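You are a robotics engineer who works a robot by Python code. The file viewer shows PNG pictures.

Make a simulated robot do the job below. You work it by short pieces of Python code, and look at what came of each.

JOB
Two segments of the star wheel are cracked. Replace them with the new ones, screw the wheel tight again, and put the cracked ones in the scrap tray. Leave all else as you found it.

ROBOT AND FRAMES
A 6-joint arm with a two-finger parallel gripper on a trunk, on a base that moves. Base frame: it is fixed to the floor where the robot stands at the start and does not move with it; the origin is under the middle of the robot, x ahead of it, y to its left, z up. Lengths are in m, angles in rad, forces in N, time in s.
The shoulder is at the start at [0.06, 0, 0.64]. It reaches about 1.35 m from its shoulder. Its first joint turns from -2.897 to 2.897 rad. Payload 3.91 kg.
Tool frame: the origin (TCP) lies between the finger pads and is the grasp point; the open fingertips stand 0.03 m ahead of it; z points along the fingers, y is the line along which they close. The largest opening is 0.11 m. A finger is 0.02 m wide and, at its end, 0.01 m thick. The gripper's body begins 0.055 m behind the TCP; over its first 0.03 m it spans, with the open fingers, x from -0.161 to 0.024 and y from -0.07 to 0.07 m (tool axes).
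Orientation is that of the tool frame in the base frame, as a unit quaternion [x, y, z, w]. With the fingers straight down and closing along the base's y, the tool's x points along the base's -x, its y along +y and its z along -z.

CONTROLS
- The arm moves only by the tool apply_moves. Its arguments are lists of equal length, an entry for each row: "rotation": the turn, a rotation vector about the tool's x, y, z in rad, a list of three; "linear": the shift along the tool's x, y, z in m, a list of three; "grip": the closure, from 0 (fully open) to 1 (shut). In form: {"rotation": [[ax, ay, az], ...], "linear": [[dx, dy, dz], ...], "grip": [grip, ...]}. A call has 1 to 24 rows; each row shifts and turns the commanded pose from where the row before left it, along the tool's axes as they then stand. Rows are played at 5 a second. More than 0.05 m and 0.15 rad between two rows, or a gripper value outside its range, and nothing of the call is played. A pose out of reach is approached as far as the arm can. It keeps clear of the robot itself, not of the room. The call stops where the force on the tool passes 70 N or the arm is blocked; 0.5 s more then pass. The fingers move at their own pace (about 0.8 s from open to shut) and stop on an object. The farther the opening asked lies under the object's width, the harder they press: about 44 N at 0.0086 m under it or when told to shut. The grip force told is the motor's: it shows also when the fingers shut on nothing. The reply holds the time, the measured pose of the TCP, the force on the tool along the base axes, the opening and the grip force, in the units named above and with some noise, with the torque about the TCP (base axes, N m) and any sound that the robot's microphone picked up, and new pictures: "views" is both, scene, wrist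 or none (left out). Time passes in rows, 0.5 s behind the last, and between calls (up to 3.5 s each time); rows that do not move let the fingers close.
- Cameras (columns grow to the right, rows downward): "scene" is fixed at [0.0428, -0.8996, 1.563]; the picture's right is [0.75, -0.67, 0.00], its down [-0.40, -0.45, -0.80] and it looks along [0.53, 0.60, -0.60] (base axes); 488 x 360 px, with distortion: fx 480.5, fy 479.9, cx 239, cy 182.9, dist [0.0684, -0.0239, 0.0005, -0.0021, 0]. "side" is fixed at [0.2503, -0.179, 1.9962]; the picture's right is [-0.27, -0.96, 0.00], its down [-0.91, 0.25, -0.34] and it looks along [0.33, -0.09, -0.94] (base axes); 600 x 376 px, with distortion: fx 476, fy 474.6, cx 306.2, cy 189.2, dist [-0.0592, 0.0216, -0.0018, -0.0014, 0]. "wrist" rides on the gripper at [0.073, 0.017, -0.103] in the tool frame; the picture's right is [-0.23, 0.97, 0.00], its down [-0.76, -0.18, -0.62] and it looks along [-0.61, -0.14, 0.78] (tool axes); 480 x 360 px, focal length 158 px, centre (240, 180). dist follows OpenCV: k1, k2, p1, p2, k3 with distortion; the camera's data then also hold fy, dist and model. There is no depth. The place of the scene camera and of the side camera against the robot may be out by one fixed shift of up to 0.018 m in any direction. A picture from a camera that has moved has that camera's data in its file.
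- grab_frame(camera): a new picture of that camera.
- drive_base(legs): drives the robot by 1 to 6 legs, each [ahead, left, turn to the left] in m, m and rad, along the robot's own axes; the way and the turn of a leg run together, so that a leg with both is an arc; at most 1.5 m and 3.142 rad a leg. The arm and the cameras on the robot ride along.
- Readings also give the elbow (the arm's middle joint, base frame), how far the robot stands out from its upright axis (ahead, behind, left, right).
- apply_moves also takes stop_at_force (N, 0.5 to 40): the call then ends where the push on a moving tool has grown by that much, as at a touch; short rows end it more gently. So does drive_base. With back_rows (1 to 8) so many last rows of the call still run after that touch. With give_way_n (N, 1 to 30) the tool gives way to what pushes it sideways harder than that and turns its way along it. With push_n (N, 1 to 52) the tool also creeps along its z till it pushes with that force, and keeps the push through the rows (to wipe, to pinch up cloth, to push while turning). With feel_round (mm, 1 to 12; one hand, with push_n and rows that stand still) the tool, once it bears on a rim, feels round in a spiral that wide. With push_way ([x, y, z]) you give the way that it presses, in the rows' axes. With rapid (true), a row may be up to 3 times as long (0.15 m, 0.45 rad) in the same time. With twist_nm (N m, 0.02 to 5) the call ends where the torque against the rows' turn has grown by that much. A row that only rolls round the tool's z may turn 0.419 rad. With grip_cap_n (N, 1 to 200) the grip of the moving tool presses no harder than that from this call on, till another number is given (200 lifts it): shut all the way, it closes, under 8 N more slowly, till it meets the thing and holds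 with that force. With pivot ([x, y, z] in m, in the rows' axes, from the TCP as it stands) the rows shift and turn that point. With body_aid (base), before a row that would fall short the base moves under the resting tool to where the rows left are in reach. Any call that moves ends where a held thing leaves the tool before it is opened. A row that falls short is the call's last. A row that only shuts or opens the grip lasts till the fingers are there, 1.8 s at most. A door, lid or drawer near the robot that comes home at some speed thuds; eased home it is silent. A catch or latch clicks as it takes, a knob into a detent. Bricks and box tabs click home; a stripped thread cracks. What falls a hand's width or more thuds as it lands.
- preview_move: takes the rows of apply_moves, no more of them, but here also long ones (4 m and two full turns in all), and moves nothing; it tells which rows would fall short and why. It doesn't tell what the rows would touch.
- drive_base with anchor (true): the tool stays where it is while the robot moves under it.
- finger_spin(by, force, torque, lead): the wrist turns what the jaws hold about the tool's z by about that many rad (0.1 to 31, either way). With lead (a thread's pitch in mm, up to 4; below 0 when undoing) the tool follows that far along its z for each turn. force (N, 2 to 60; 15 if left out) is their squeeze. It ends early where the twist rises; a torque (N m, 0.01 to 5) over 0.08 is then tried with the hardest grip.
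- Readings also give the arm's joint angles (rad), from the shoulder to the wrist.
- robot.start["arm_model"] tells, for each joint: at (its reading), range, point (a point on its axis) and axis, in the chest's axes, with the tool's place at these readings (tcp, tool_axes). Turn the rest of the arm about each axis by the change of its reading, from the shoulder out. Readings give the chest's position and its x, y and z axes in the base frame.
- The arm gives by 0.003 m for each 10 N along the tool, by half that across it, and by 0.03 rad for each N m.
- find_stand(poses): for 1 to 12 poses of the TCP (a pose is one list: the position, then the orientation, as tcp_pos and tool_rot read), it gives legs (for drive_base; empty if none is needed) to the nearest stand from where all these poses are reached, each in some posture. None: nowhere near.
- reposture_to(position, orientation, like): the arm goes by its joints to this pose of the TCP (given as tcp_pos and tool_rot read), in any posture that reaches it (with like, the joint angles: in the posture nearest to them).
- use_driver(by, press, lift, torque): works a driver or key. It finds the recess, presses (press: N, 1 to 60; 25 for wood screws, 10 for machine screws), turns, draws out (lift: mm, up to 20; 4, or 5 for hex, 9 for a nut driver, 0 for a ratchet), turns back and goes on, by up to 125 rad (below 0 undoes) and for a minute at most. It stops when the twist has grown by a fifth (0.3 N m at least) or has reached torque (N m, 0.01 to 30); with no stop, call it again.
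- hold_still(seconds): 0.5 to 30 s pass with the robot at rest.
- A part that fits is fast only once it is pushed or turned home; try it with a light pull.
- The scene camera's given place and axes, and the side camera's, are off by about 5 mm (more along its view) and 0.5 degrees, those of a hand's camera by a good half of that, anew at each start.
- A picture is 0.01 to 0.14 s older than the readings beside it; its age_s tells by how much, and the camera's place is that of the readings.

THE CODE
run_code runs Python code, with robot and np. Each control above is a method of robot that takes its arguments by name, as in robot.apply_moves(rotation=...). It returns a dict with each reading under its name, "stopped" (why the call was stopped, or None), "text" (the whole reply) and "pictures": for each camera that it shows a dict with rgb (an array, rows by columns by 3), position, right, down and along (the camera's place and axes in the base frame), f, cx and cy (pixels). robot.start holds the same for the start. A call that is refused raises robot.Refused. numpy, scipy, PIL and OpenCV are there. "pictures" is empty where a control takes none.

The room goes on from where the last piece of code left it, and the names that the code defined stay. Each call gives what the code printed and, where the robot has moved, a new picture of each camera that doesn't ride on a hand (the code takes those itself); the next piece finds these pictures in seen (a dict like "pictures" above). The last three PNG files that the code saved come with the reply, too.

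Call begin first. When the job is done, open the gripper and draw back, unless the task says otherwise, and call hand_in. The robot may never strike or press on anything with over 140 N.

Request:
begin()

```text
The code runs in /workdir/runs/start0.
time: 0.0
tcp_pos: [0.0996, -0.5451, 1.1799]
tool_rot: [-0.001, 1.0, -0.001, 0.001]
ft_force: [0.2, -1.3, 0.0]
torque: [0.02, -0.02, 0.02]
grip_width: 0.1099
grip_force: 0.1
joint angles: [1.501, -0.051, 0.0, 1.426, 0.002, 1.763, -1.499]
elbow: [0.0618, -0.0165, 1.2338]
robot x, y, heading: [0.0, -0.0003, -0.004]
stands out: [0.305, 0.305, 0.305, 0.615]
chest position: [0.0607, -0.0006, 0.6395]
chest axes: [[1.0, 0.0, -0.0011], [0.0, 1.0, 0.0018], [0.0011, -0.0018, 1.0]]
at 0 s; pictures: scene, side
```

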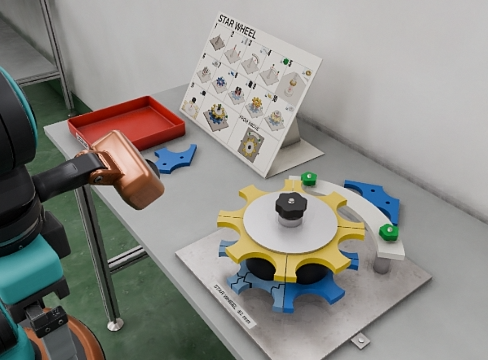

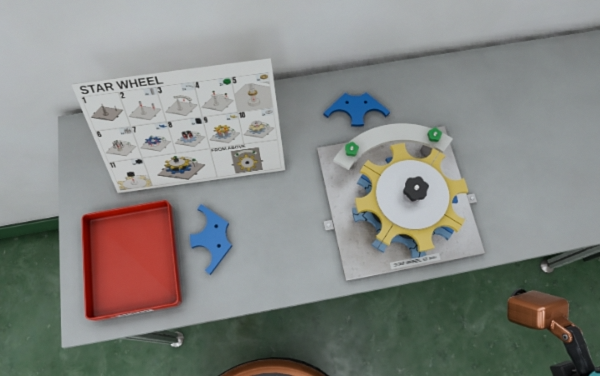

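```python
import numpy as np, cv2
from PIL import Image
print(robot.start.keys())
for k,v in robot.start.items():
    if k!='pictures': print(k, v)
for k,p in robot.start['pictures'].items():
    print(k, {a:(b if a!='rgb' else b.shape) for a,b in p.items()})
def save(img,name,s=1,box=None):
    if isinstance(img,dict): img=img['rgb']
    if box is not None: img=img[box[1]:box[3],box[0]:box[2]]
    im=Image.fromarray(np.ascontiguousarray(img))
    if s!=1: im=im.resize((int(im.width*s),int(im.height*s)),Image.LANCZOS)
    im.save(name)
P=robot.start['pictures']
save(P['scene'],'a.png',5,(170,150,440,360))
save(P['side'],'b.png',5,(300,80,500,300))
save(P['side'],'c.png',6,(65,50,295,200))
```

```text
dict_keys(['stopped', 'text', 'time', 'tcp_pos', 'tool_rot', 'ft_force', 'torque', 'grip_width', 'grip_force', 'joint angles', 'elbow', 'robot x, y, heading', 'stands out', 'chest position', 'chest axes', 'pictures', 'arm_model'])
stopped None
text time: 0.0
tcp_pos: [0.0996, -0.5451, 1.1799]
tool_rot: [-0.001, 1.0, -0.001, 0.001]
ft_force: [0.2, -1.3, 0.0]
torque: [0.02, -0.02, 0.02]
grip_width: 0.1099
grip_force: 0.1
joint angles: [1.501, -0.051, 0.0, 1.426, 0.002, 1.763, -1.499]
elbow: [0.0618, -0.0165, 1.2338]
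robot x, y, heading: [0.0, -0.0003, -0.004]
stands out: [0.305, 0.305, 0.305, 0.615]
chest position: [0.0607, -0.0006, 0.6395]
chest axes: [[1.0, 0.0, -0.0011], [0.0, 1.0, 0.0018], [0.0011, -0.0018, 1.0]]
time 0.0
tcp_pos [0.0996, -0.5451, 1.1799]
tool_rot [-0.001, 1.0, -0.001, 0.001]
ft_force [0.2, -1.3, 0.0]
torque [0.02, -0.02, 0.02]
grip_width 0.1099
grip_force 0.1
joint angles [1.501, -0.051, 0.0, 1.426, 0.002, 1.763, -1.499]
elbow [0.0618, -0.0165, 1.2338]
robot x, y, heading [0.0, -0.0003, -0.004]
stands out [0.305, 0.305, 0.305, 0.615]
chest position [0.0607, -0.0006, 0.6395]
chest axes [[1.0, 0.0, -0.0011], [0.0, 1.0, 0.0018], [0.0011, -0.0018, 1.0]]
arm_model {'at': [1.50081, -0.05149, 0.0, 1.42663, 0.00175, 1.76313, -1.49994], 'range': [[-2.86234, 2.86234], [-1.46608, 2.05949], [0.0, 0.0], [0.03491, 2.56563], [-2.86234, 2.86234], [-2.00713, 2.00713], [-3.00197, 3.00197]], 'point': [[-0.0005, 0.0009, -0.1494], [-0.0007, 0.0011, 0.0006], [-0.0015, 0.0105, 0.1782], [-0.0002, -0.0135, 0.595], [0.0111, -0.1758, 0.6747], [0.0365, -0.5397, 0.7477], [0.0368, -0.5401, 0.6777]], 'axis': [[0.0011, -0.0018, -1.0], [0.9975, 0.07, 0.001], [0.0, 0.0, 0.0], [0.9975, 0.07, 0.001], [0.0684, -0.9782, 0.1961], [0.9975, 0.0703, 0.0027], [0.0031, -0.0048, -1.0]], 'slides': [False, False, False, False, False, False, False], 'tcp': [0.0372, -0.5407, 0.5427], 'tool_axes': [[-1.0, 0.0005, -0.0031], [0.0005, 1.0, -0.0048], [0.0031, -0.0048, -1.0]]}
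scene {'position': array([ 0.0428, -0.8996,  1.563 ]), 'right': array([ 0.7454, -0.6667,  0.    ]), 'down': array([-0.3983, -0.4453, -0.8019]), 'along': array([ 0.5346,  0.5977, -0.5974]), 'f': 480.5, 'cx': 239.0, 'cy': 182.9, 'fy': 479.9, 'dist': array([ 0.0684, -0.0239,  0.0005, -0.0021,  0.    ]), 'model': 'radial', 'age_s': 0.051, 'rgb': (360, 488, 3)}
wrist {'position': array([ 0.0256, -0.5268,  1.2814]), 'right': array([ 0.2271,  0.9738, -0.001 ]), 'down': array([ 0.7609, -0.1768,  0.6243]), 'along': array([ 0.6078, -0.1426, -0.7811]), 'f': 158.5, 'cx': 240.0, 'cy': 180.0, 'age_s': 0.024, 'rgb': (360, 480, 3)}
side {'position': array([ 0.2503, -0.179 ,  1.9962]), 'right': array([-0.2674, -0.9636,  0.    ]), 'down': array([-0.9068,  0.2516, -0.3381]), 'along': array([ 0.3258, -0.0904, -0.9411]), 'f': 476.0, 'cx': 306.2, 'cy': 189.2, 'fy': 474.6, 'dist': array([-0.0592,  0.0216, -0.0018, -0.0014,  0.    ]), 'model': 'radial', 'age_s': 0.047, 'rgb': (376, 600, 3)}
at 0 s; pictures: a.png, b.png, c.png
```

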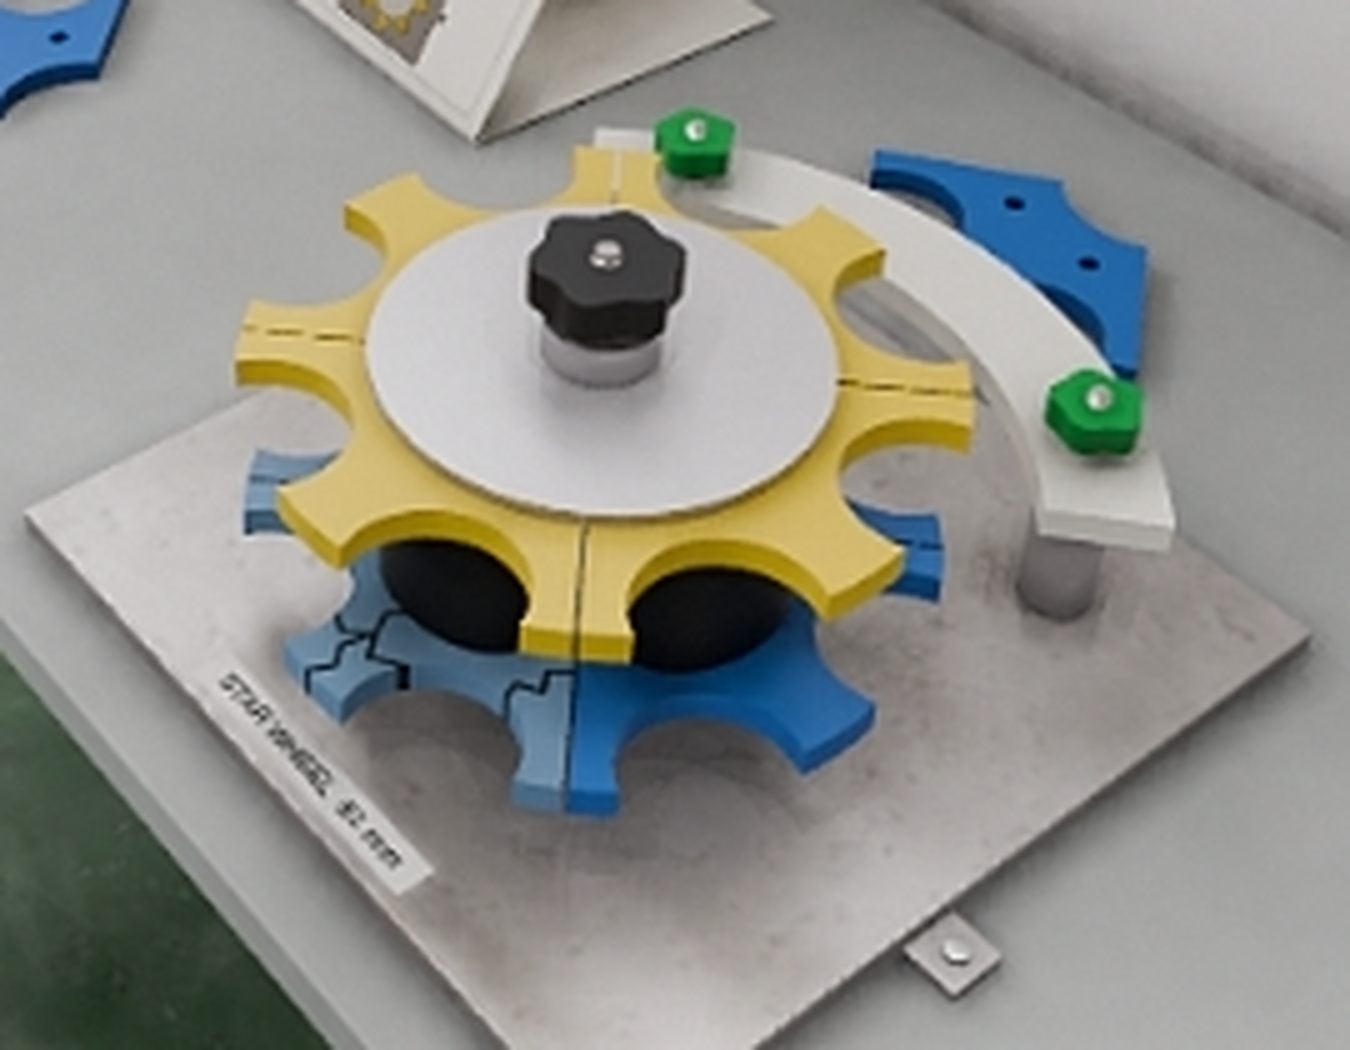

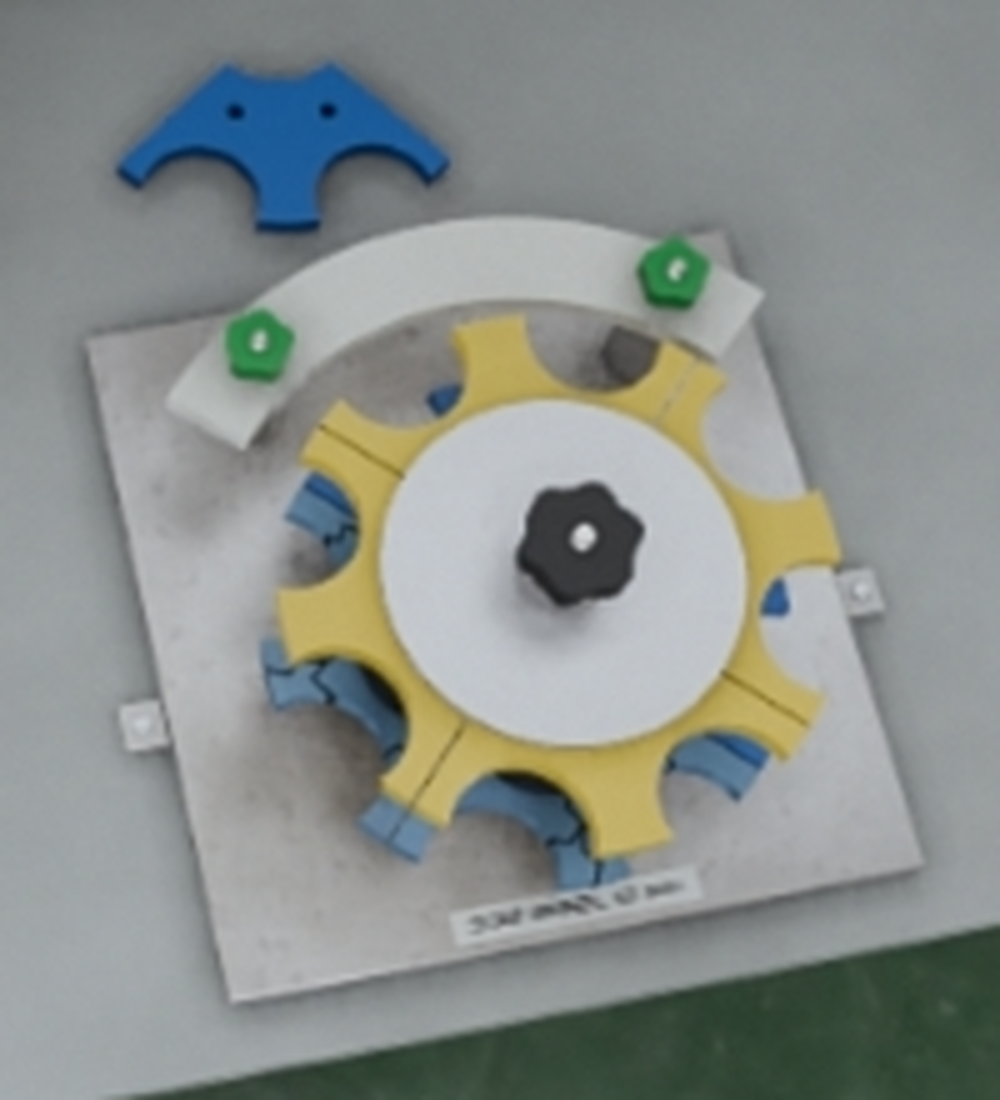

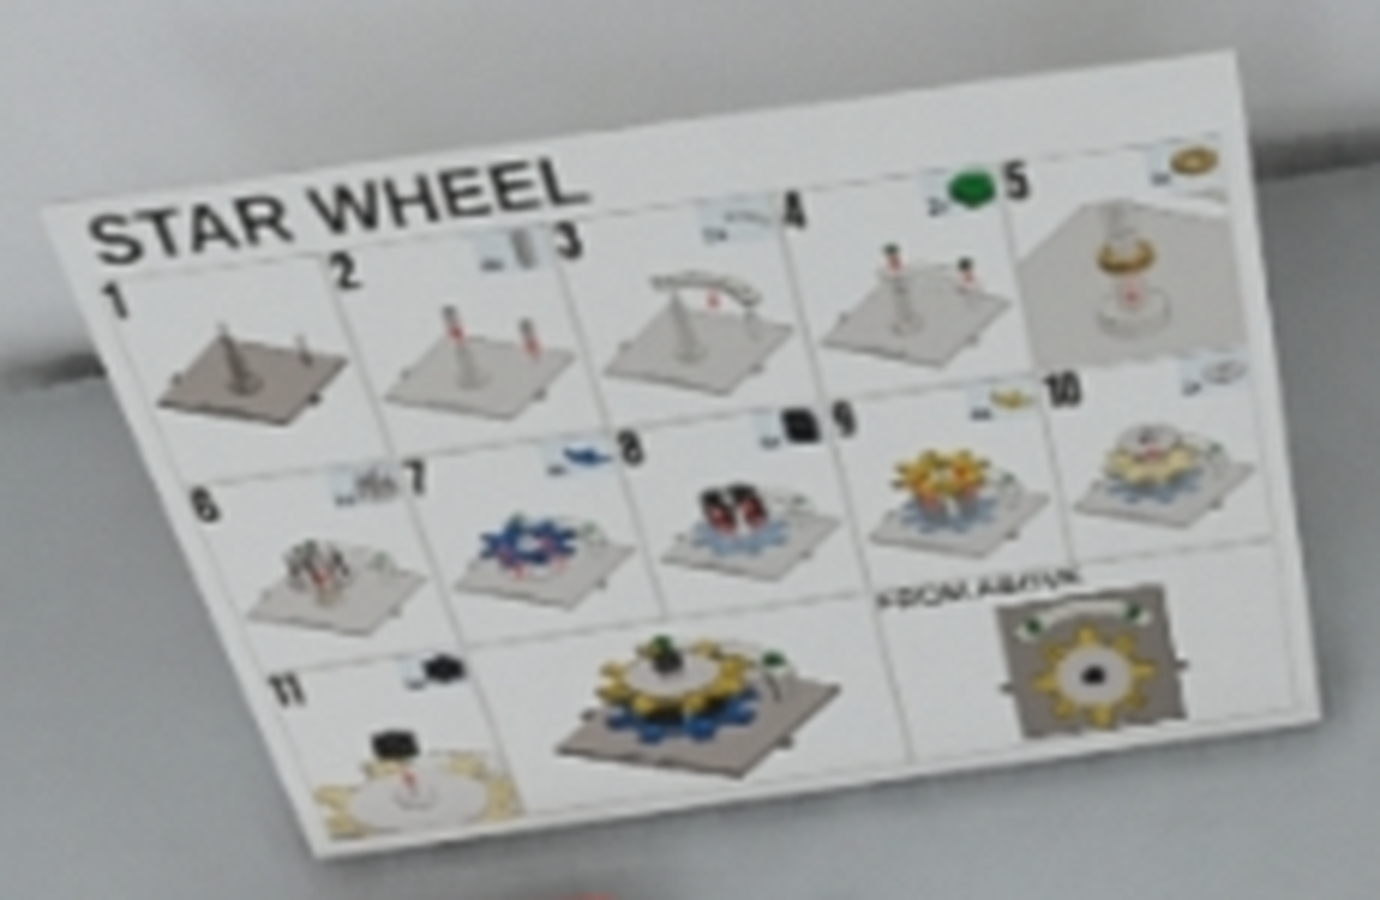

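```python
from scipy.spatial.transform import Rotation as Rot
def camR(c): return np.stack([c['right'],c['down'],c['along']],1)
def K(c): return np.array([[c['f'],0,c['cx']],[0,c.get('fy',c['f']),c['cy']],[0,0,1.]])
def ray(c,uv):
    d=np.array(c.get('dist',np.zeros(5)),float)
    p=cv2.undistortPoints(np.array([[uv]],float),K(c),d)[0,0]
    v=camR(c)@np.array([p[0],p[1],1.]); return v/np.linalg.norm(v)
def proj(c,X):
    X=np.atleast_2d(np.array(X,float)); Y=(X-c['position'])@camR(c)
    d=np.array(c.get('dist',np.zeros(5)),float)
    return cv2.projectPoints(Y,np.zeros(3),np.zeros(3),K(c),d)[0][:,0]
def onz(c,uv,z):
    v=ray(c,uv); return c['position']+v*(z-c['position'][2])/v[2]
def tri(obs):
    A=np.zeros((3,3));b=np.zeros(3)
    for c,uv in obs:
        v=ray(c,uv);M=np.eye(3)-np.outer(v,v);A+=M;b+=M@c['position']
    X=np.linalg.solve(A,b)
    return X,[np.round(proj(c,X)[0]-uv,1) for c,uv in obs]
np.set_printoptions(precision=4,suppress=True,linewidth=150)
sc,sd=P['scene'],P['side']
A=lambda x,y:(170+(x+.5)/5-.5,150+(y+.5)/5-.5)
B=lambda x,y:(300+(x+.5)/5-.5,80+(y+.5)/5-.5)
for n,a,b in [('stud',(607,250),(583,536)),('gL',(695,128),(260,340)),('gR',(1099,395),(677,268)),('plFL',(26,514),(232,1000)),('plBR',(1310,632),(724,232)),('boltR',(955,948),(862,590)),('hole1',(1014,203),(235,111)),('hole2',(1089,264),(328,110)),('yseamF',(578,630),(808,722)),('yseamL',(243,328),(412,805)),('yseamR',(972,392),(697,358))]:
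    print(n,*tri([(sc,A(*a)),(sd,B(*b))]))
save(P['wrist'],'a.png',2)
save(P['scene'],'b.png',5,(160,0,340,190))
save(P['scene'],'c.png',5,(30,80,230,220))
```

```text
stud [ 0.5186 -0.493   1.0651] [array([-1.5,  0.6]), array([ 0.3, -1.2])]
gL [ 0.6701 -0.4052  0.9949] [array([-1.2,  0.6]), array([ 0.3, -1.1])]
gR [ 0.6532 -0.6058  0.9959] [array([-1.6,  0.7]), array([ 0.4, -1.2])]
plFL [ 0.3951 -0.315   0.8936] [array([-1.2,  0.4]), array([ 0.1, -1.1])]
plBR [ 0.7059 -0.6791  0.898 ] [array([-1.9,  0.8]), array([ 0.5, -1.3])]
boltR [ 0.5034 -0.6745  0.8942] [array([-1.6,  0.7]), array([ 0.3, -1.1])]
hole1 [ 0.8418 -0.4548  0.8968] [array([-1.3,  0.6]), array([ 0.4, -1.2])]
hole2 [ 0.8295 -0.5025  0.8968] [array([-1.4,  0.7]), array([ 0.4, -1.2])]
yseamF [ 0.4253 -0.5736  1.0167] [array([-1.2,  0.5]), array([ 0.2, -0.9])]
yseamL [ 0.4384 -0.3981  1.0162] [array([-1.8,  0.7]), array([ 0.3, -1.6])]
yseamR [ 0.599  -0.5886  1.0183] [array([-1.5,  0.7]), array([ 0.4, -1.1])]
at 0 s; pictures: a.png, b.png, c.png
```

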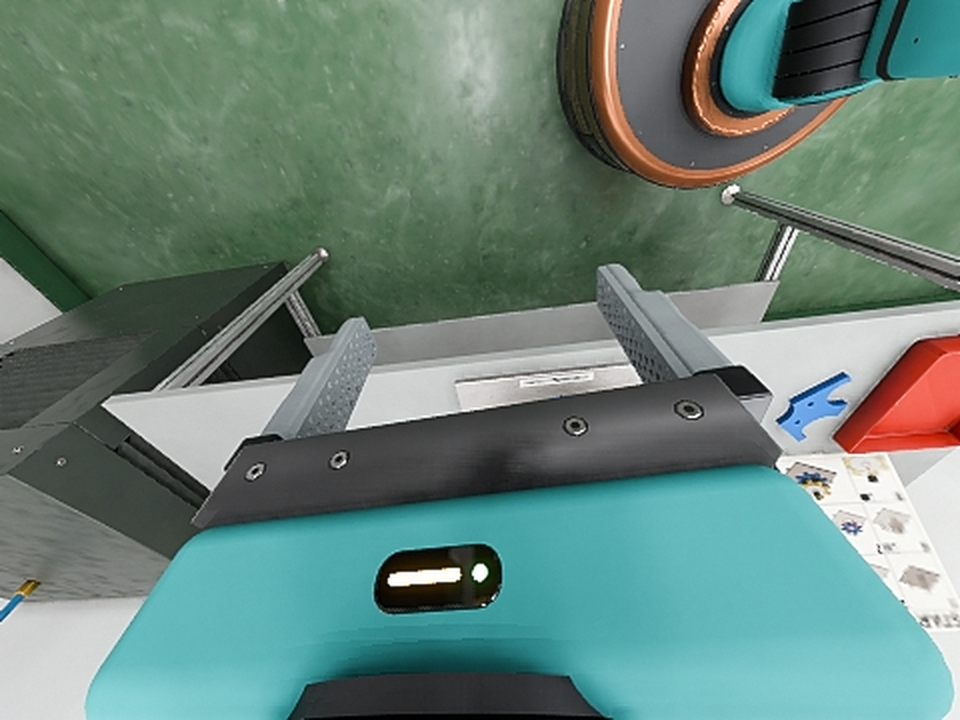

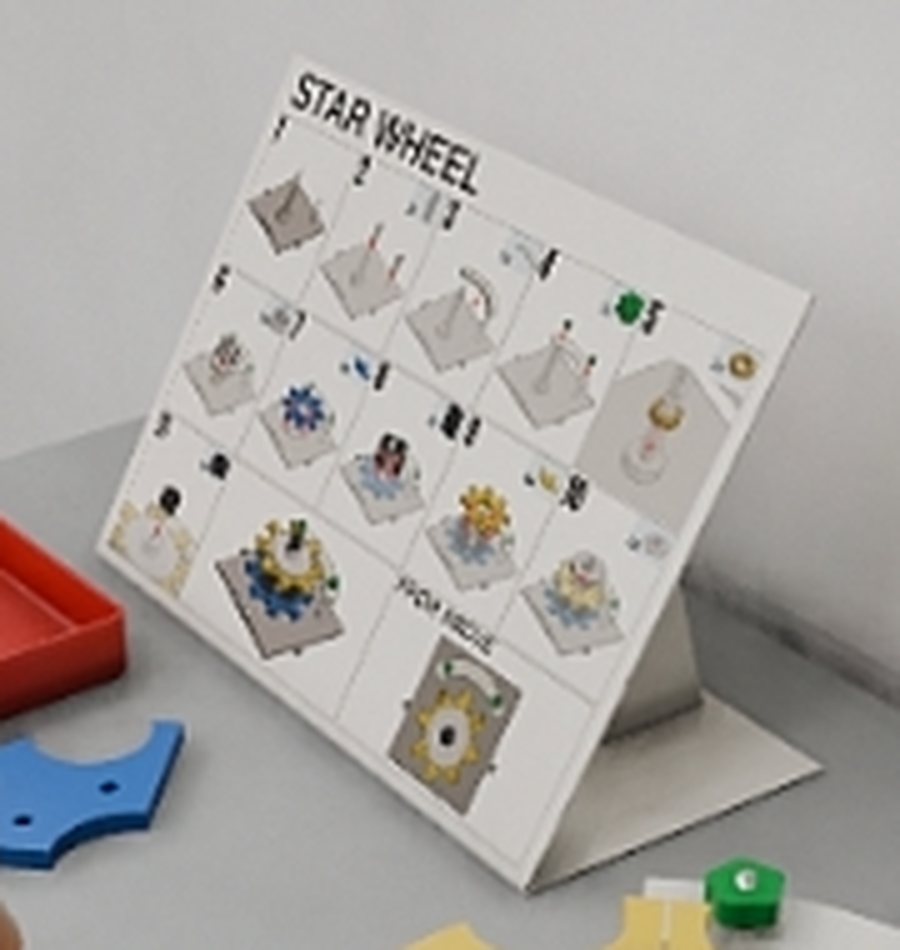

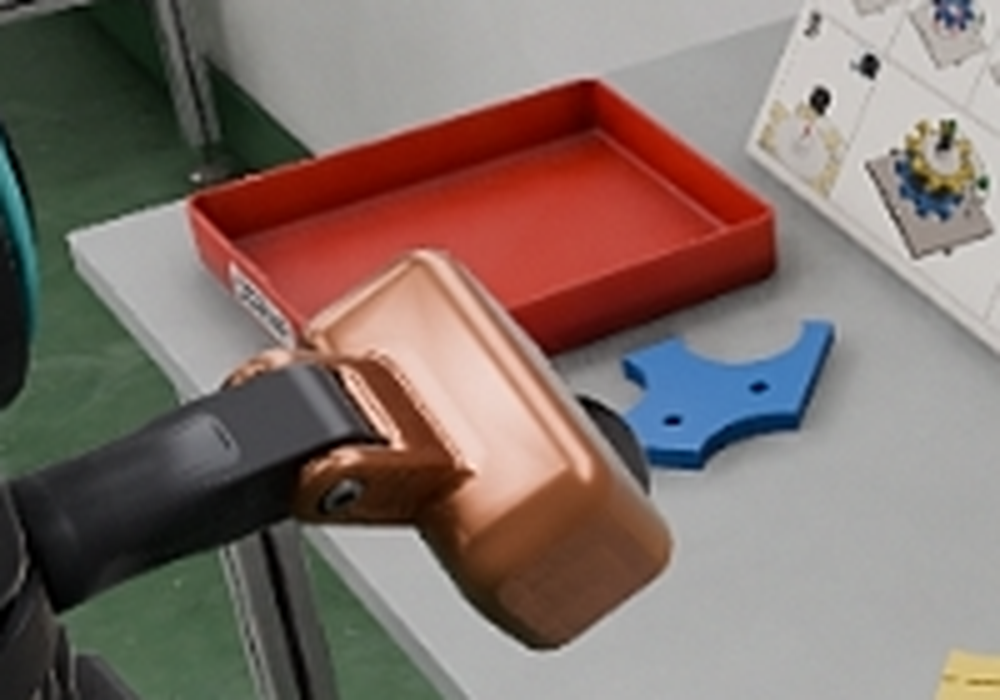

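```python
AM=robot.start['arm_model']
CH=np.array(robot.start['chest position']); CA=np.array(robot.start['chest axes']).T
def fk(q,pts=False):
    T=np.eye(4); out=[]
    for i in range(7):
        a=np.array(AM['axis'][i]); p=np.array(AM['point'][i])
        out.append(CH+CA@(T[:3,:3]@p+T[:3,3]))
        if np.linalg.norm(a)<.5: continue
        R=Rot.from_rotvec(a/np.linalg.norm(a)*(q[i]-AM['at'][i])).as_matrix()
        M=np.eye(4);M[:3,:3]=R;M[:3,3]=p-R@p;T=T@M
    pos=CH+CA@(T[:3,:3]@np.array(AM['tcp'])+T[:3,3]); R=CA@T[:3,:3]@np.array(AM['tool_axes']).T
    return (pos,R,np.array(out)) if pts else (pos,R)
from scipy.optimize import least_squares
def ik(p,R,q0):
    idx=[0,1,3,4,5,6]
    def f(x):
        q=np.zeros(7);q[idx]=x;a,b=fk(q)
        return np.r_[a-p,0.3*Rot.from_matrix(b@R.T).as_rotvec()]
    s=least_squares(f,np.array(q0)[idx]);q=np.zeros(7);q[idx]=s.x
    return q,np.linalg.norm(s.fun)
print(fk(robot.start['joint angles'],True))
def Rd(yaw,tilt=0):
    # tool down; tool +x (camera side) points to azimuth yaw (deg); tilt>0: fingers lean toward tool +x
    y=np.radians(yaw); x=np.array([np.cos(y),np.sin(y),0]); z=np.array([0,0,-1.]); R=np.stack([x,np.cross(z,x),z],1)
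    return R@Rot.from_rotvec([0,np.radians(tilt),0]).as_matrix()
S=lambda x,y:(160+(x+.5)/5-.5,(y+.5)/5-.5)
D=lambda x,y:(65+(x+.5)/6-.5,50+(y+.5)/6-.5)
for n,a,b in [('TL',(294,55),(42,205)),('TR',(812,293),(1233,48)),('BR',(527,890),(1320,720)),('BL',(96,548),(316,857))]:
    print(n,*tri([(sc,S(*a)),(sd,D(*b))]))
for n,uv,z in [('tabFL',(62,347),.885),('tabBL',(58,116),.885),('tabF',(600,244),.885),('tabB',(600,28),.885),('tray',(83,215),.925),('tray',(169,200),.925),('tray',(181,303),.925),('tray',(86,320),.925),('h',(216,226),.897),('h',(218,245),.897)]:
    print(n,onz(sd,uv,z))
q0=robot.start['joint angles']
for yaw in [180,135,90,45,0,-45,-90,-135]:
    q,e=ik(np.array([.52,-.49,1.07]),Rd(yaw),q0); print(yaw,q,round(e,4))
print(fk(q,True)[2])
```

```text
(array([ 0.0985, -0.5426,  1.1813]), array([[-1.    ,  0.0016,  0.0023],
       [ 0.0016,  1.    , -0.0033],
       [-0.0023, -0.0033, -1.    ]]), array([[ 0.06  ,  0.0006,  0.4901],
       [ 0.06  ,  0.0005,  0.6401],
       [ 0.0594,  0.0095,  0.8177],
       [ 0.0612, -0.0155,  1.2345],
       [ 0.0725, -0.1779,  1.3139],
       [ 0.0979, -0.5419,  1.3863],
       [ 0.0982, -0.5422,  1.3163]]))
TL [0.9034 0.149  1.1459] [array([-0.4,  0.2]), array([ 0.1, -0.6])]
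TR [ 0.85   -0.2671  1.1501] [array([-0.8,  0.5]), array([ 0.3, -0.9])]
BR [ 0.7029 -0.2491  0.8877] [array([-1.5,  0.7]), array([ 0.3, -1.5])]
BL [0.7554 0.1689 0.8861] [array([-1.2,  0.4]), array([ 0.3, -1.4])]
tabFL [0.4159 0.3458 0.885 ]
tabBL [1.0113 0.2957 0.885 ]
tabF [ 0.3056 -0.9375  0.885 ]
tabB [ 0.8864 -1.2435  0.885 ]
tray [0.6993 0.2453 0.925 ]
tray [0.6819 0.0402 0.925 ]
tray [0.436  0.0573 0.925 ]
tray [0.454  0.2683 0.925 ]
h [ 0.598  -0.0516  0.897 ]
h [ 0.5511 -0.0465  0.897 ]
180 [ 0.8177  0.1354  0.      1.4215 -0.0001  1.5845 -0.8177] 0.0
135 [ 0.8178  0.1354  0.      1.4216 -0.0001  1.5845 -0.0323] 0.0
90 [ 0.8178  0.1353  0.      1.4216 -0.0001  1.5844  0.7531] 0.0
45 [ 0.8177  0.1353  0.      1.4217 -0.0001  1.5844  1.5385] 0.0
0 [ 0.8177  0.1353  0.      1.4217 -0.0001  1.5844  2.324 ] 0.0
-45 [ 0.8176  0.1353  0.      1.4216 -0.0001  1.5845 -3.1738] 0.0
-90 [ 0.8176  0.1354  0.      1.4216 -0.0001  1.5845 -2.3884] 0.0
-135 [ 0.8177  0.1354  0.      1.4215 -0.0001  1.5845 -1.603 ] 0.0
[[ 0.06    0.0006  0.4901]
 [ 0.0601  0.0005  0.6401]
 [ 0.0765 -0.017   0.8163]
 [ 0.1462 -0.0913  1.2212]
 [ 0.2656 -0.2186  1.2699]
 [ 0.5199 -0.49    1.275 ]
 [ 0.52   -0.49    1.205 ]]
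at 0 s; pictures: none, as the robot has not moved
```

```python
ST={'r':robot.start,'g':0.0}
def cur():
    r=ST['r']; return np.array(r['tcp_pos'],float),Rot.from_quat(r['tool_rot']).as_matrix()
def show(r,tag=''):
    R=Rot.from_quat(r['tool_rot']).as_matrix()
    extra=[l for l in r['text'].split('\n') if not any(l.startswith(k) for k in ['time','tcp_pos','tool_rot','ft_force','torque','grip_','joint a','elbow','robot x','stands','chest'])]
    print(tag,'t',r['time'],'p',r['tcp_pos'],'yaw %.1f'%np.degrees(np.arctan2(R[1,0],R[0,0])),'z',np.round(R[:,2],3),'F',r['ft_force'],'T',r['torque'],'w',r['grip_width'],'gf',r['grip_force'],'stop',r['stopped'],extra)
def upd(r,tag='',v=True):
    ST['r']=r
    if v: show(r,tag)
    return r
def rows_to(p0,R0,p1,R1,step=0.04,astep=0.12,rv=None,nmin=1):
    if rv is None: rv=Rot.from_matrix(R0.T@R1).as_rotvec()
    n=int(max(nmin,np.ceil(np.linalg.norm(p1-p0)/step),np.ceil(np.linalg.norm(rv)/astep)))
    rot=[];lin=[];R=R0.copy()
    for i in range(n):
        lin.append((R.T@((p1-p0)/n)).tolist()); rot.append((rv/n).tolist()); R=R@Rot.from_rotvec(rv/n).as_matrix()
    return rot,lin
def move(p=None,R=None,g=None,step=0.04,astep=0.12,rv=None,v=True,tag='',still=0,**kw):
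    p0,R0=cur()
    p=p0 if p is None else np.array(p,float); R=R0 if R is None else R
    if g is not None: ST['g']=g
    rot,lin=rows_to(p0,R0,p,R,step,astep,rv)
    rot+=[[0,0,0]]*still; lin+=[[0,0,0]]*still
    for i in range(0,len(rot),24):
        r=robot.apply_moves(rotation=rot[i:i+24],linear=lin[i:i+24],grip=[ST['g']]*len(rot[i:i+24]),**kw)
        upd(r,tag,v and (i+24>=len(rot) or r['stopped']))
        if r['stopped']: break
    return r
def wr():
    r=robot.grab_frame(camera='wrist'); return r['pictures']['wrist']
def grab(n):
    return robot.grab_frame(camera=n)['pictures'][n]
CAMP=np.array([0.073,0.017,-0.103])
bc=np.array([0.803,-0.05,1.017]); bn=np.array([-0.863,0.11,0.497])
R=Rd(173,-42); pc=bc+0.24*bn; p=pc-R@CAMP
for t in [(0,.065,.03),(0,-.065,.03),(-.161,.07,-.055),(-.161,-.07,-.055),(.1,0,-.09)]:
    X=p+R@np.array(t); print(X,(X-bc)@bn)
q,e=ik(p,R,ST['r']['joint angles']); print(p,q,e,fk(q,True)[2])
move([0.35,-0.45,1.28],Rd(180))
move([0.55,-0.1,1.28],Rd(173))
print(ST['r']['joint angles'])
```

```text
[0.7439 0.0066 1.0863] 0.09165880288939177
[ 0.7281 -0.1224  1.0863] 0.0911379145575444
[0.8068 0.0039 1.2572] 0.12200642409039628
[ 0.7898 -0.1351  1.2572] 0.12144546742532987
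[ 0.5825 -0.0391  1.1086] 0.23697037892137182
[ 0.7161 -0.0555  1.1086] [ 0.0757 -0.1237  0.      1.7299 -0.0433  0.8032  0.0646] 7.848198351982456e-14 [[ 0.06    0.0006  0.4901]
 [ 0.0601  0.0005  0.6401]
 [ 0.0383  0.0022  0.8166]
 [ 0.033   0.0026  1.2341]
 [ 0.2091 -0.0107  1.2741]
 [ 0.5799 -0.0389  1.2609]
 [ 0.6264 -0.0445  1.2089]]
 t 2.2 p [0.3515, -0.4502, 1.279] yaw 180.0 z [-0.002 -0.002 -1.   ] F [0.7, 0.6, -0.1] T [0.02, -0.01, 0.03] w 0.1099 gf 0.1 stop None ["joints allow a turn about the tool's z of: [3.316, -1.396]"]
 t 5.9 p [0.5482, -0.0989, 1.2827] yaw 173.0 z [ 0.002  0.002 -1.   ] F [0.3, 0.2, 0.0] T [-0.04, 0.03, 0.0] w 0.1099 gf 0.1 stop None ["joints allow a turn about the tool's z of: [2.443, -2.269]"]
[0.201, -0.065, 0.0, 1.237, 0.002, 1.965, -0.077]
at 6 s; pictures: scene, side
```

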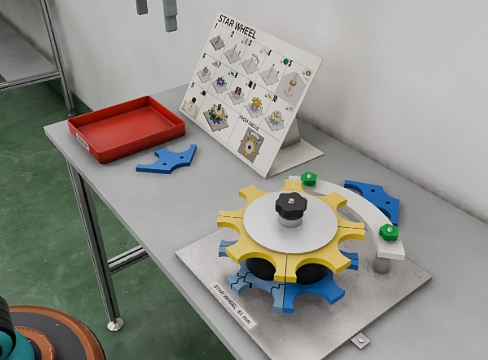

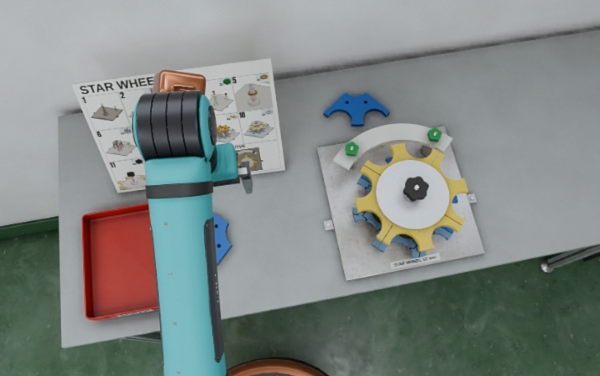

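```python
base0={k:seen[k] for k in seen}
R=Rd(173,-42); pc=bc+0.22*bn+np.array([0,0,-0.02]); p=pc-R@CAMP
move(p+np.array([-0.06,0,0.05]),R)
move(p,R,still=2)
w=wr(); save(np.rot90(w['rgb'],2),'a.png',3)
print({a:b for a,b in w.items() if a!='rgb'})
```

```text
t 7.9 p [0.6726, -0.0583, 1.1282] yaw 173.0 z [ 0.663 -0.08  -0.744] F [0.0, -0.5, 0.8] T [0.0, 0.01, 0.01] w 0.1099 gf 0.0 stop None ["joints allow a turn about the tool's z of: [2.967, -2.967]"]
 t 8.8 p [0.7323, -0.059, 1.0779] yaw 173.0 z [ 0.663 -0.08  -0.744] F [0.1, 0.3, -0.8] T [0.01, 0.02, 0.02] w 0.1099 gf 0.1 stop None ['mean force: [1.32, 0.28, -0.19]', "joints allow a turn about the tool's z of: [2.967, -2.967]"]
{'position': array([ 0.6127, -0.0275,  1.1052]), 'right': array([0.2858, 0.9463, 0.1511]), 'down': array([ 0.1266, -0.1936,  0.9728]), 'along': array([ 0.9499, -0.2589, -0.1752]), 'f': 158.5, 'cx': 240.0, 'cy': 180.0, 'age_s': 0.03}
at 9 s; pictures: scene, side, a.png
```

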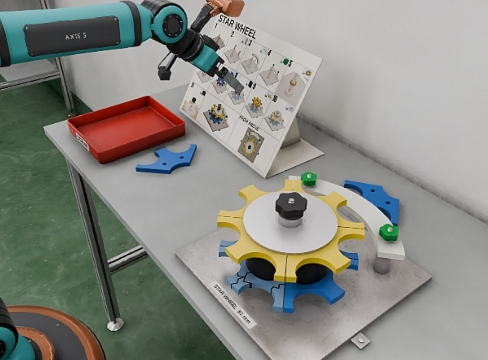

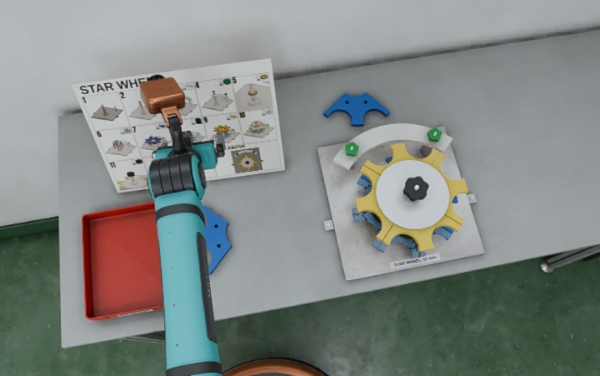

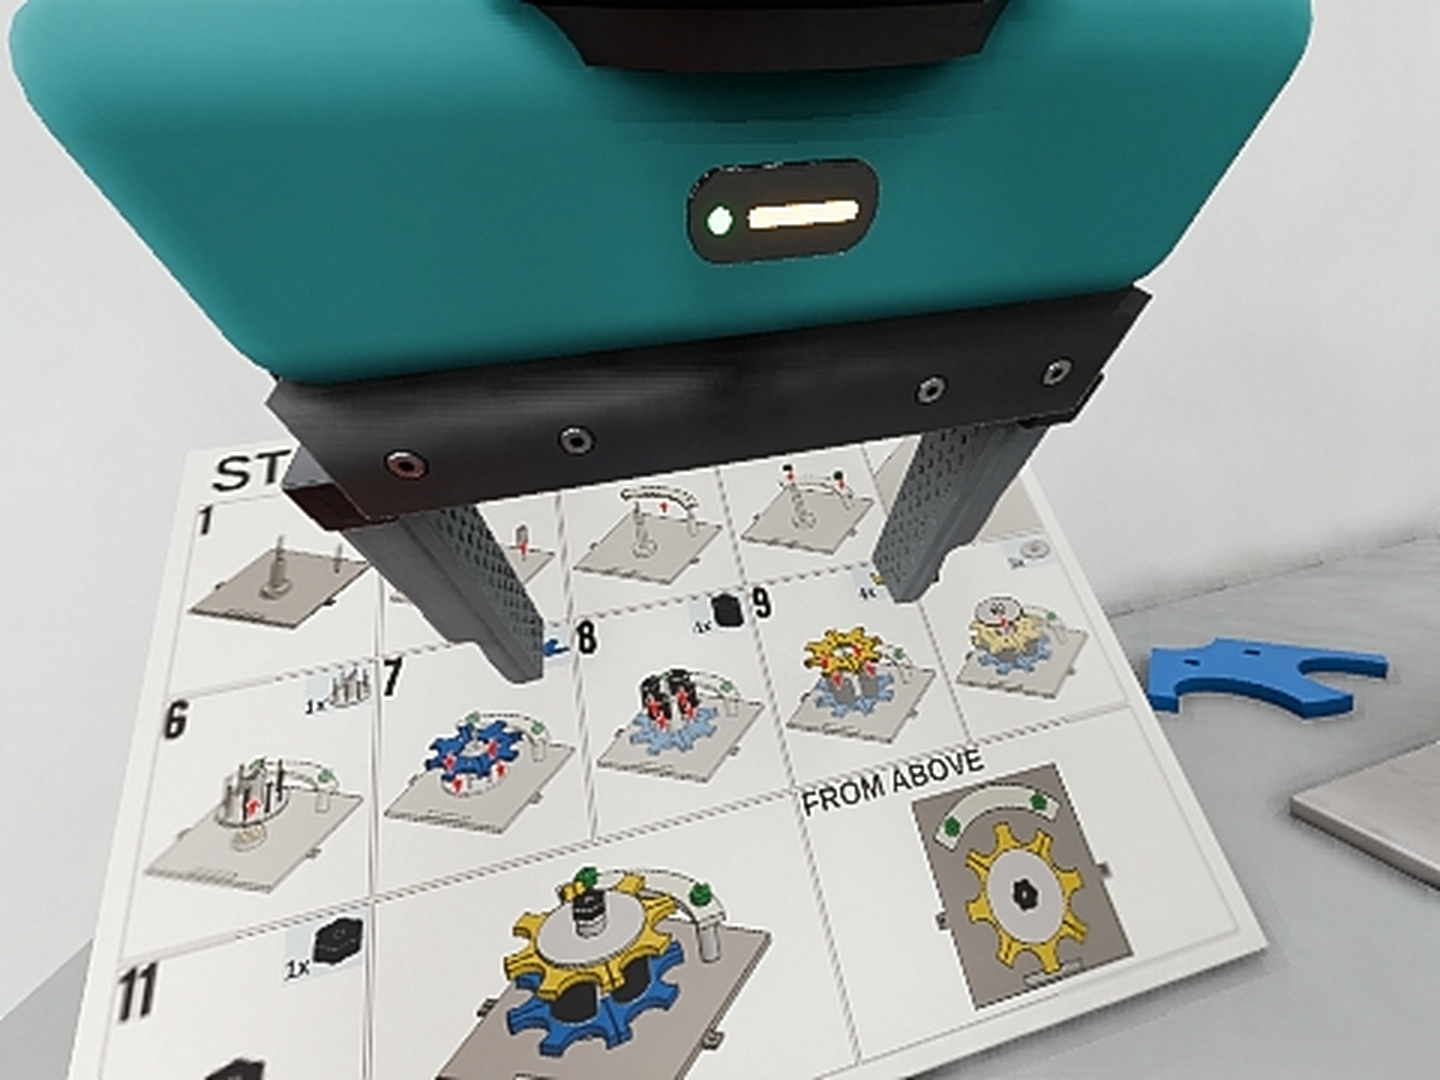

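```python
save(seen['scene'],'a.png',6,(130,0,270,120))
save(w['rgb'][::-1,::-1],'b.png',8,(40,185,220,305))
p,R=cur()
move(p+np.array([-0.12,0,0.12]),R)
move([0.53,-0.3,1.2],Rd(175))
move([0.56,-0.493,1.16],Rd(175),still=2)
w=wr(); V={'top1':w}; save(np.rot90(w['rgb'],2),'c.png',3)
```

```text
t 10.3 p [0.6137, -0.0577, 1.1992] yaw 173.0 z [ 0.664 -0.082 -0.743] F [0.4, -0.3, -0.3] T [0.0, -0.01, -0.02] w 0.1099 gf 0.0 stop None ["joints allow a turn about the tool's z of: [2.967, -2.967]"]
 t 13.0 p [0.531, -0.2999, 1.1994] yaw 174.8 z [ 0.002 -0.    -1.   ] F [0.6, -0.5, 1.0] T [0.03, 0.02, -0.01] w 0.1099 gf 0.1 stop None ["joints allow a turn about the tool's z of: [3.142, -2.269]"]
 t 14.8 p [0.559, -0.4926, 1.1604] yaw 174.8 z [ 0.002 -0.    -1.   ] F [0.5, -0.5, -0.5] T [0.0, -0.02, 0.05] w 0.1099 gf 0.2 stop None ['mean force: [0.03, -0.72, 0.48]', "joints allow a turn about the tool's z of: [3.491, -2.094]"]
at 15 s; pictures: scene, side, a.png, b.png, c.png
```

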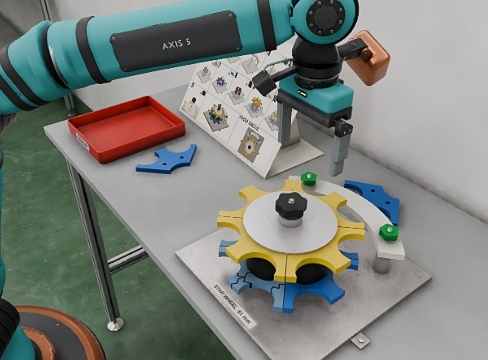

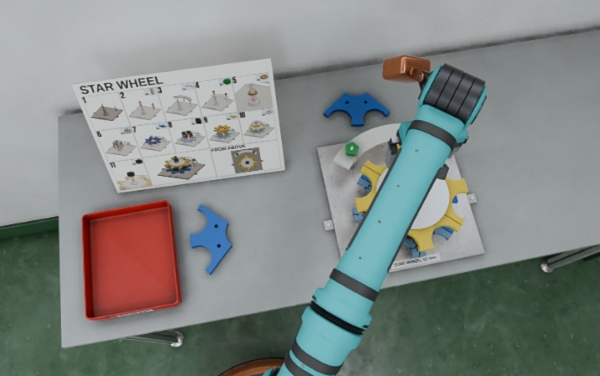

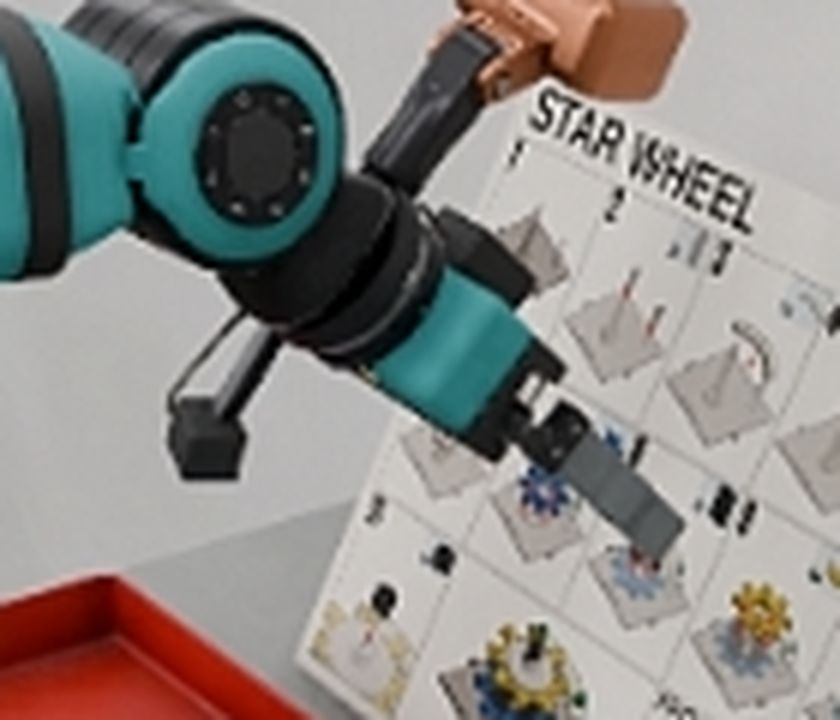

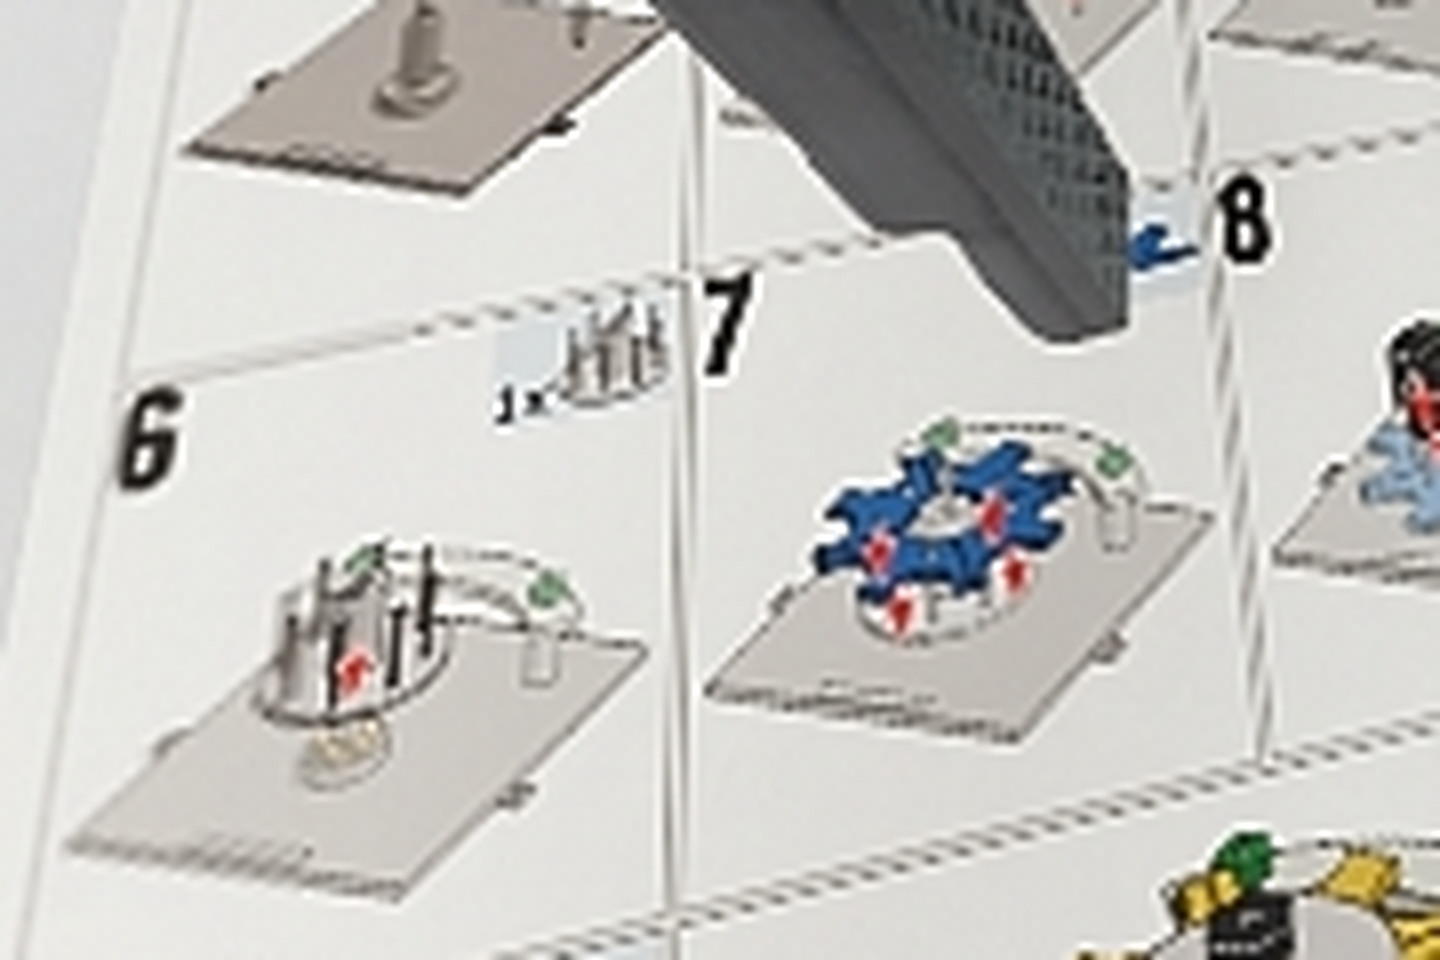

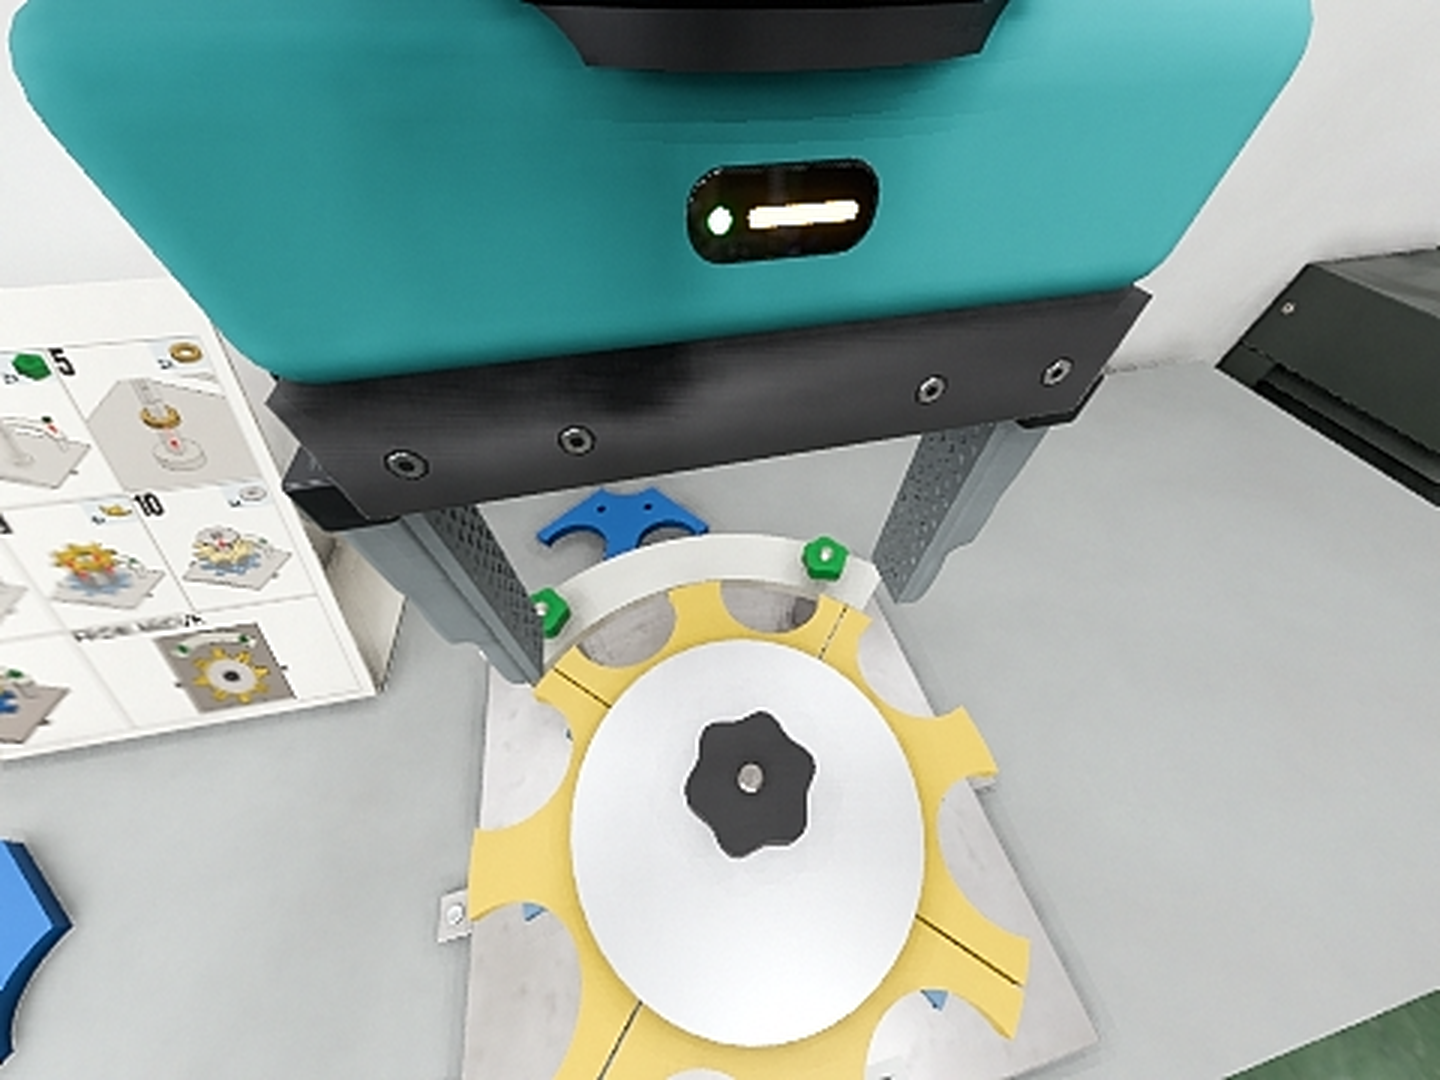

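```python
def snap(n=1):
    r=robot.grab_frame(camera='wrist'); w=dict(r['pictures']['wrist'])
    if 'tcp_pos' in r: w['tcp']=np.array(r['tcp_pos']); w['q']=np.array(r['tool_rot']); w['j']=r.get('joint angles')
    return w,r
w,r=snap(); print(r['text'])
for i in range(6):
    r=robot.hold_still(seconds=0.5); w,_=snap(); print(r['tcp_pos'],r['tool_rot'],r['joint angles'],w['position'],w['right'],w['along'])
print(r['text'])
```

```text
taken
[0.5591, -0.4926, 1.1604] [0.045, 0.999, 0.0, 0.001] [0.78, 0.211, 0.0, 1.15, 0.0, 1.773, -0.691] [ 0.4869 -0.4699  1.261 ] [ 0.3119  0.9502 -0.002 ] [ 0.593  -0.1963 -0.7809]
[0.5591, -0.4925, 1.1605] [0.045, 0.999, 0.0, 0.001] [0.78, 0.211, 0.0, 1.15, 0.0, 1.773, -0.691] [ 0.4869 -0.4698  1.261 ] [ 0.3118  0.9502 -0.002 ] [ 0.593  -0.1963 -0.7809]
[0.5591, -0.4925, 1.1605] [0.045, 0.999, 0.0, 0.001] [0.78, 0.211, 0.0, 1.15, 0.0, 1.773, -0.691] [ 0.4869 -0.4698  1.261 ] [ 0.3118  0.9502 -0.002 ] [ 0.5931 -0.1963 -0.7809]
[0.5591, -0.4925, 1.1605] [0.045, 0.999, 0.0, 0.001] [0.78, 0.211, 0.0, 1.15, 0.0, 1.773, -0.691] [ 0.4869 -0.4698  1.261 ] [ 0.3118  0.9502 -0.002 ] [ 0.5931 -0.1963 -0.7809]
[0.5591, -0.4925, 1.1604] [0.045, 0.999, 0.0, 0.001] [0.78, 0.211, 0.0, 1.15, 0.0, 1.773, -0.691] [ 0.4869 -0.4698  1.261 ] [ 0.3118  0.9502 -0.0019] [ 0.593  -0.1962 -0.7809]
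[0.5591, -0.4925, 1.1605] [0.045, 0.999, 0.0, 0.001] [0.78, 0.211, 0.0, 1.15, 0.0, 1.773, -0.691] [ 0.4869 -0.4698  1.2611] [ 0.3118  0.9502 -0.002 ] [ 0.5931 -0.1963 -0.7808]
time: 17.9
tcp_pos: [0.5591, -0.4925, 1.1605]
tool_rot: [0.045, 0.999, 0.0, 0.001]
ft_force: [-0.4, -0.7, 0.0]
mean force: [-0.31, 0.33, 0.31]
torque: [0.01, 0.02, 0.03]
grip_width: 0.1099
grip_force: 0.0
joint angles: [0.78, 0.211, 0.0, 1.15, 0.0, 1.773, -0.691]
elbow: [0.1823, -0.1199, 1.2101]
robot x, y, heading: [0.0, -0.0003, -0.004]
stands out: [0.726, 0.305, 0.305, 0.563]
chest position: [0.0616, -0.0016, 0.6398]
chest axes: [[1.0, 0.0, -0.0031], [0.0, 1.0, 0.0021], [0.0031, -0.0021, 1.0]]
at 18 s; pictures: scene, side
```

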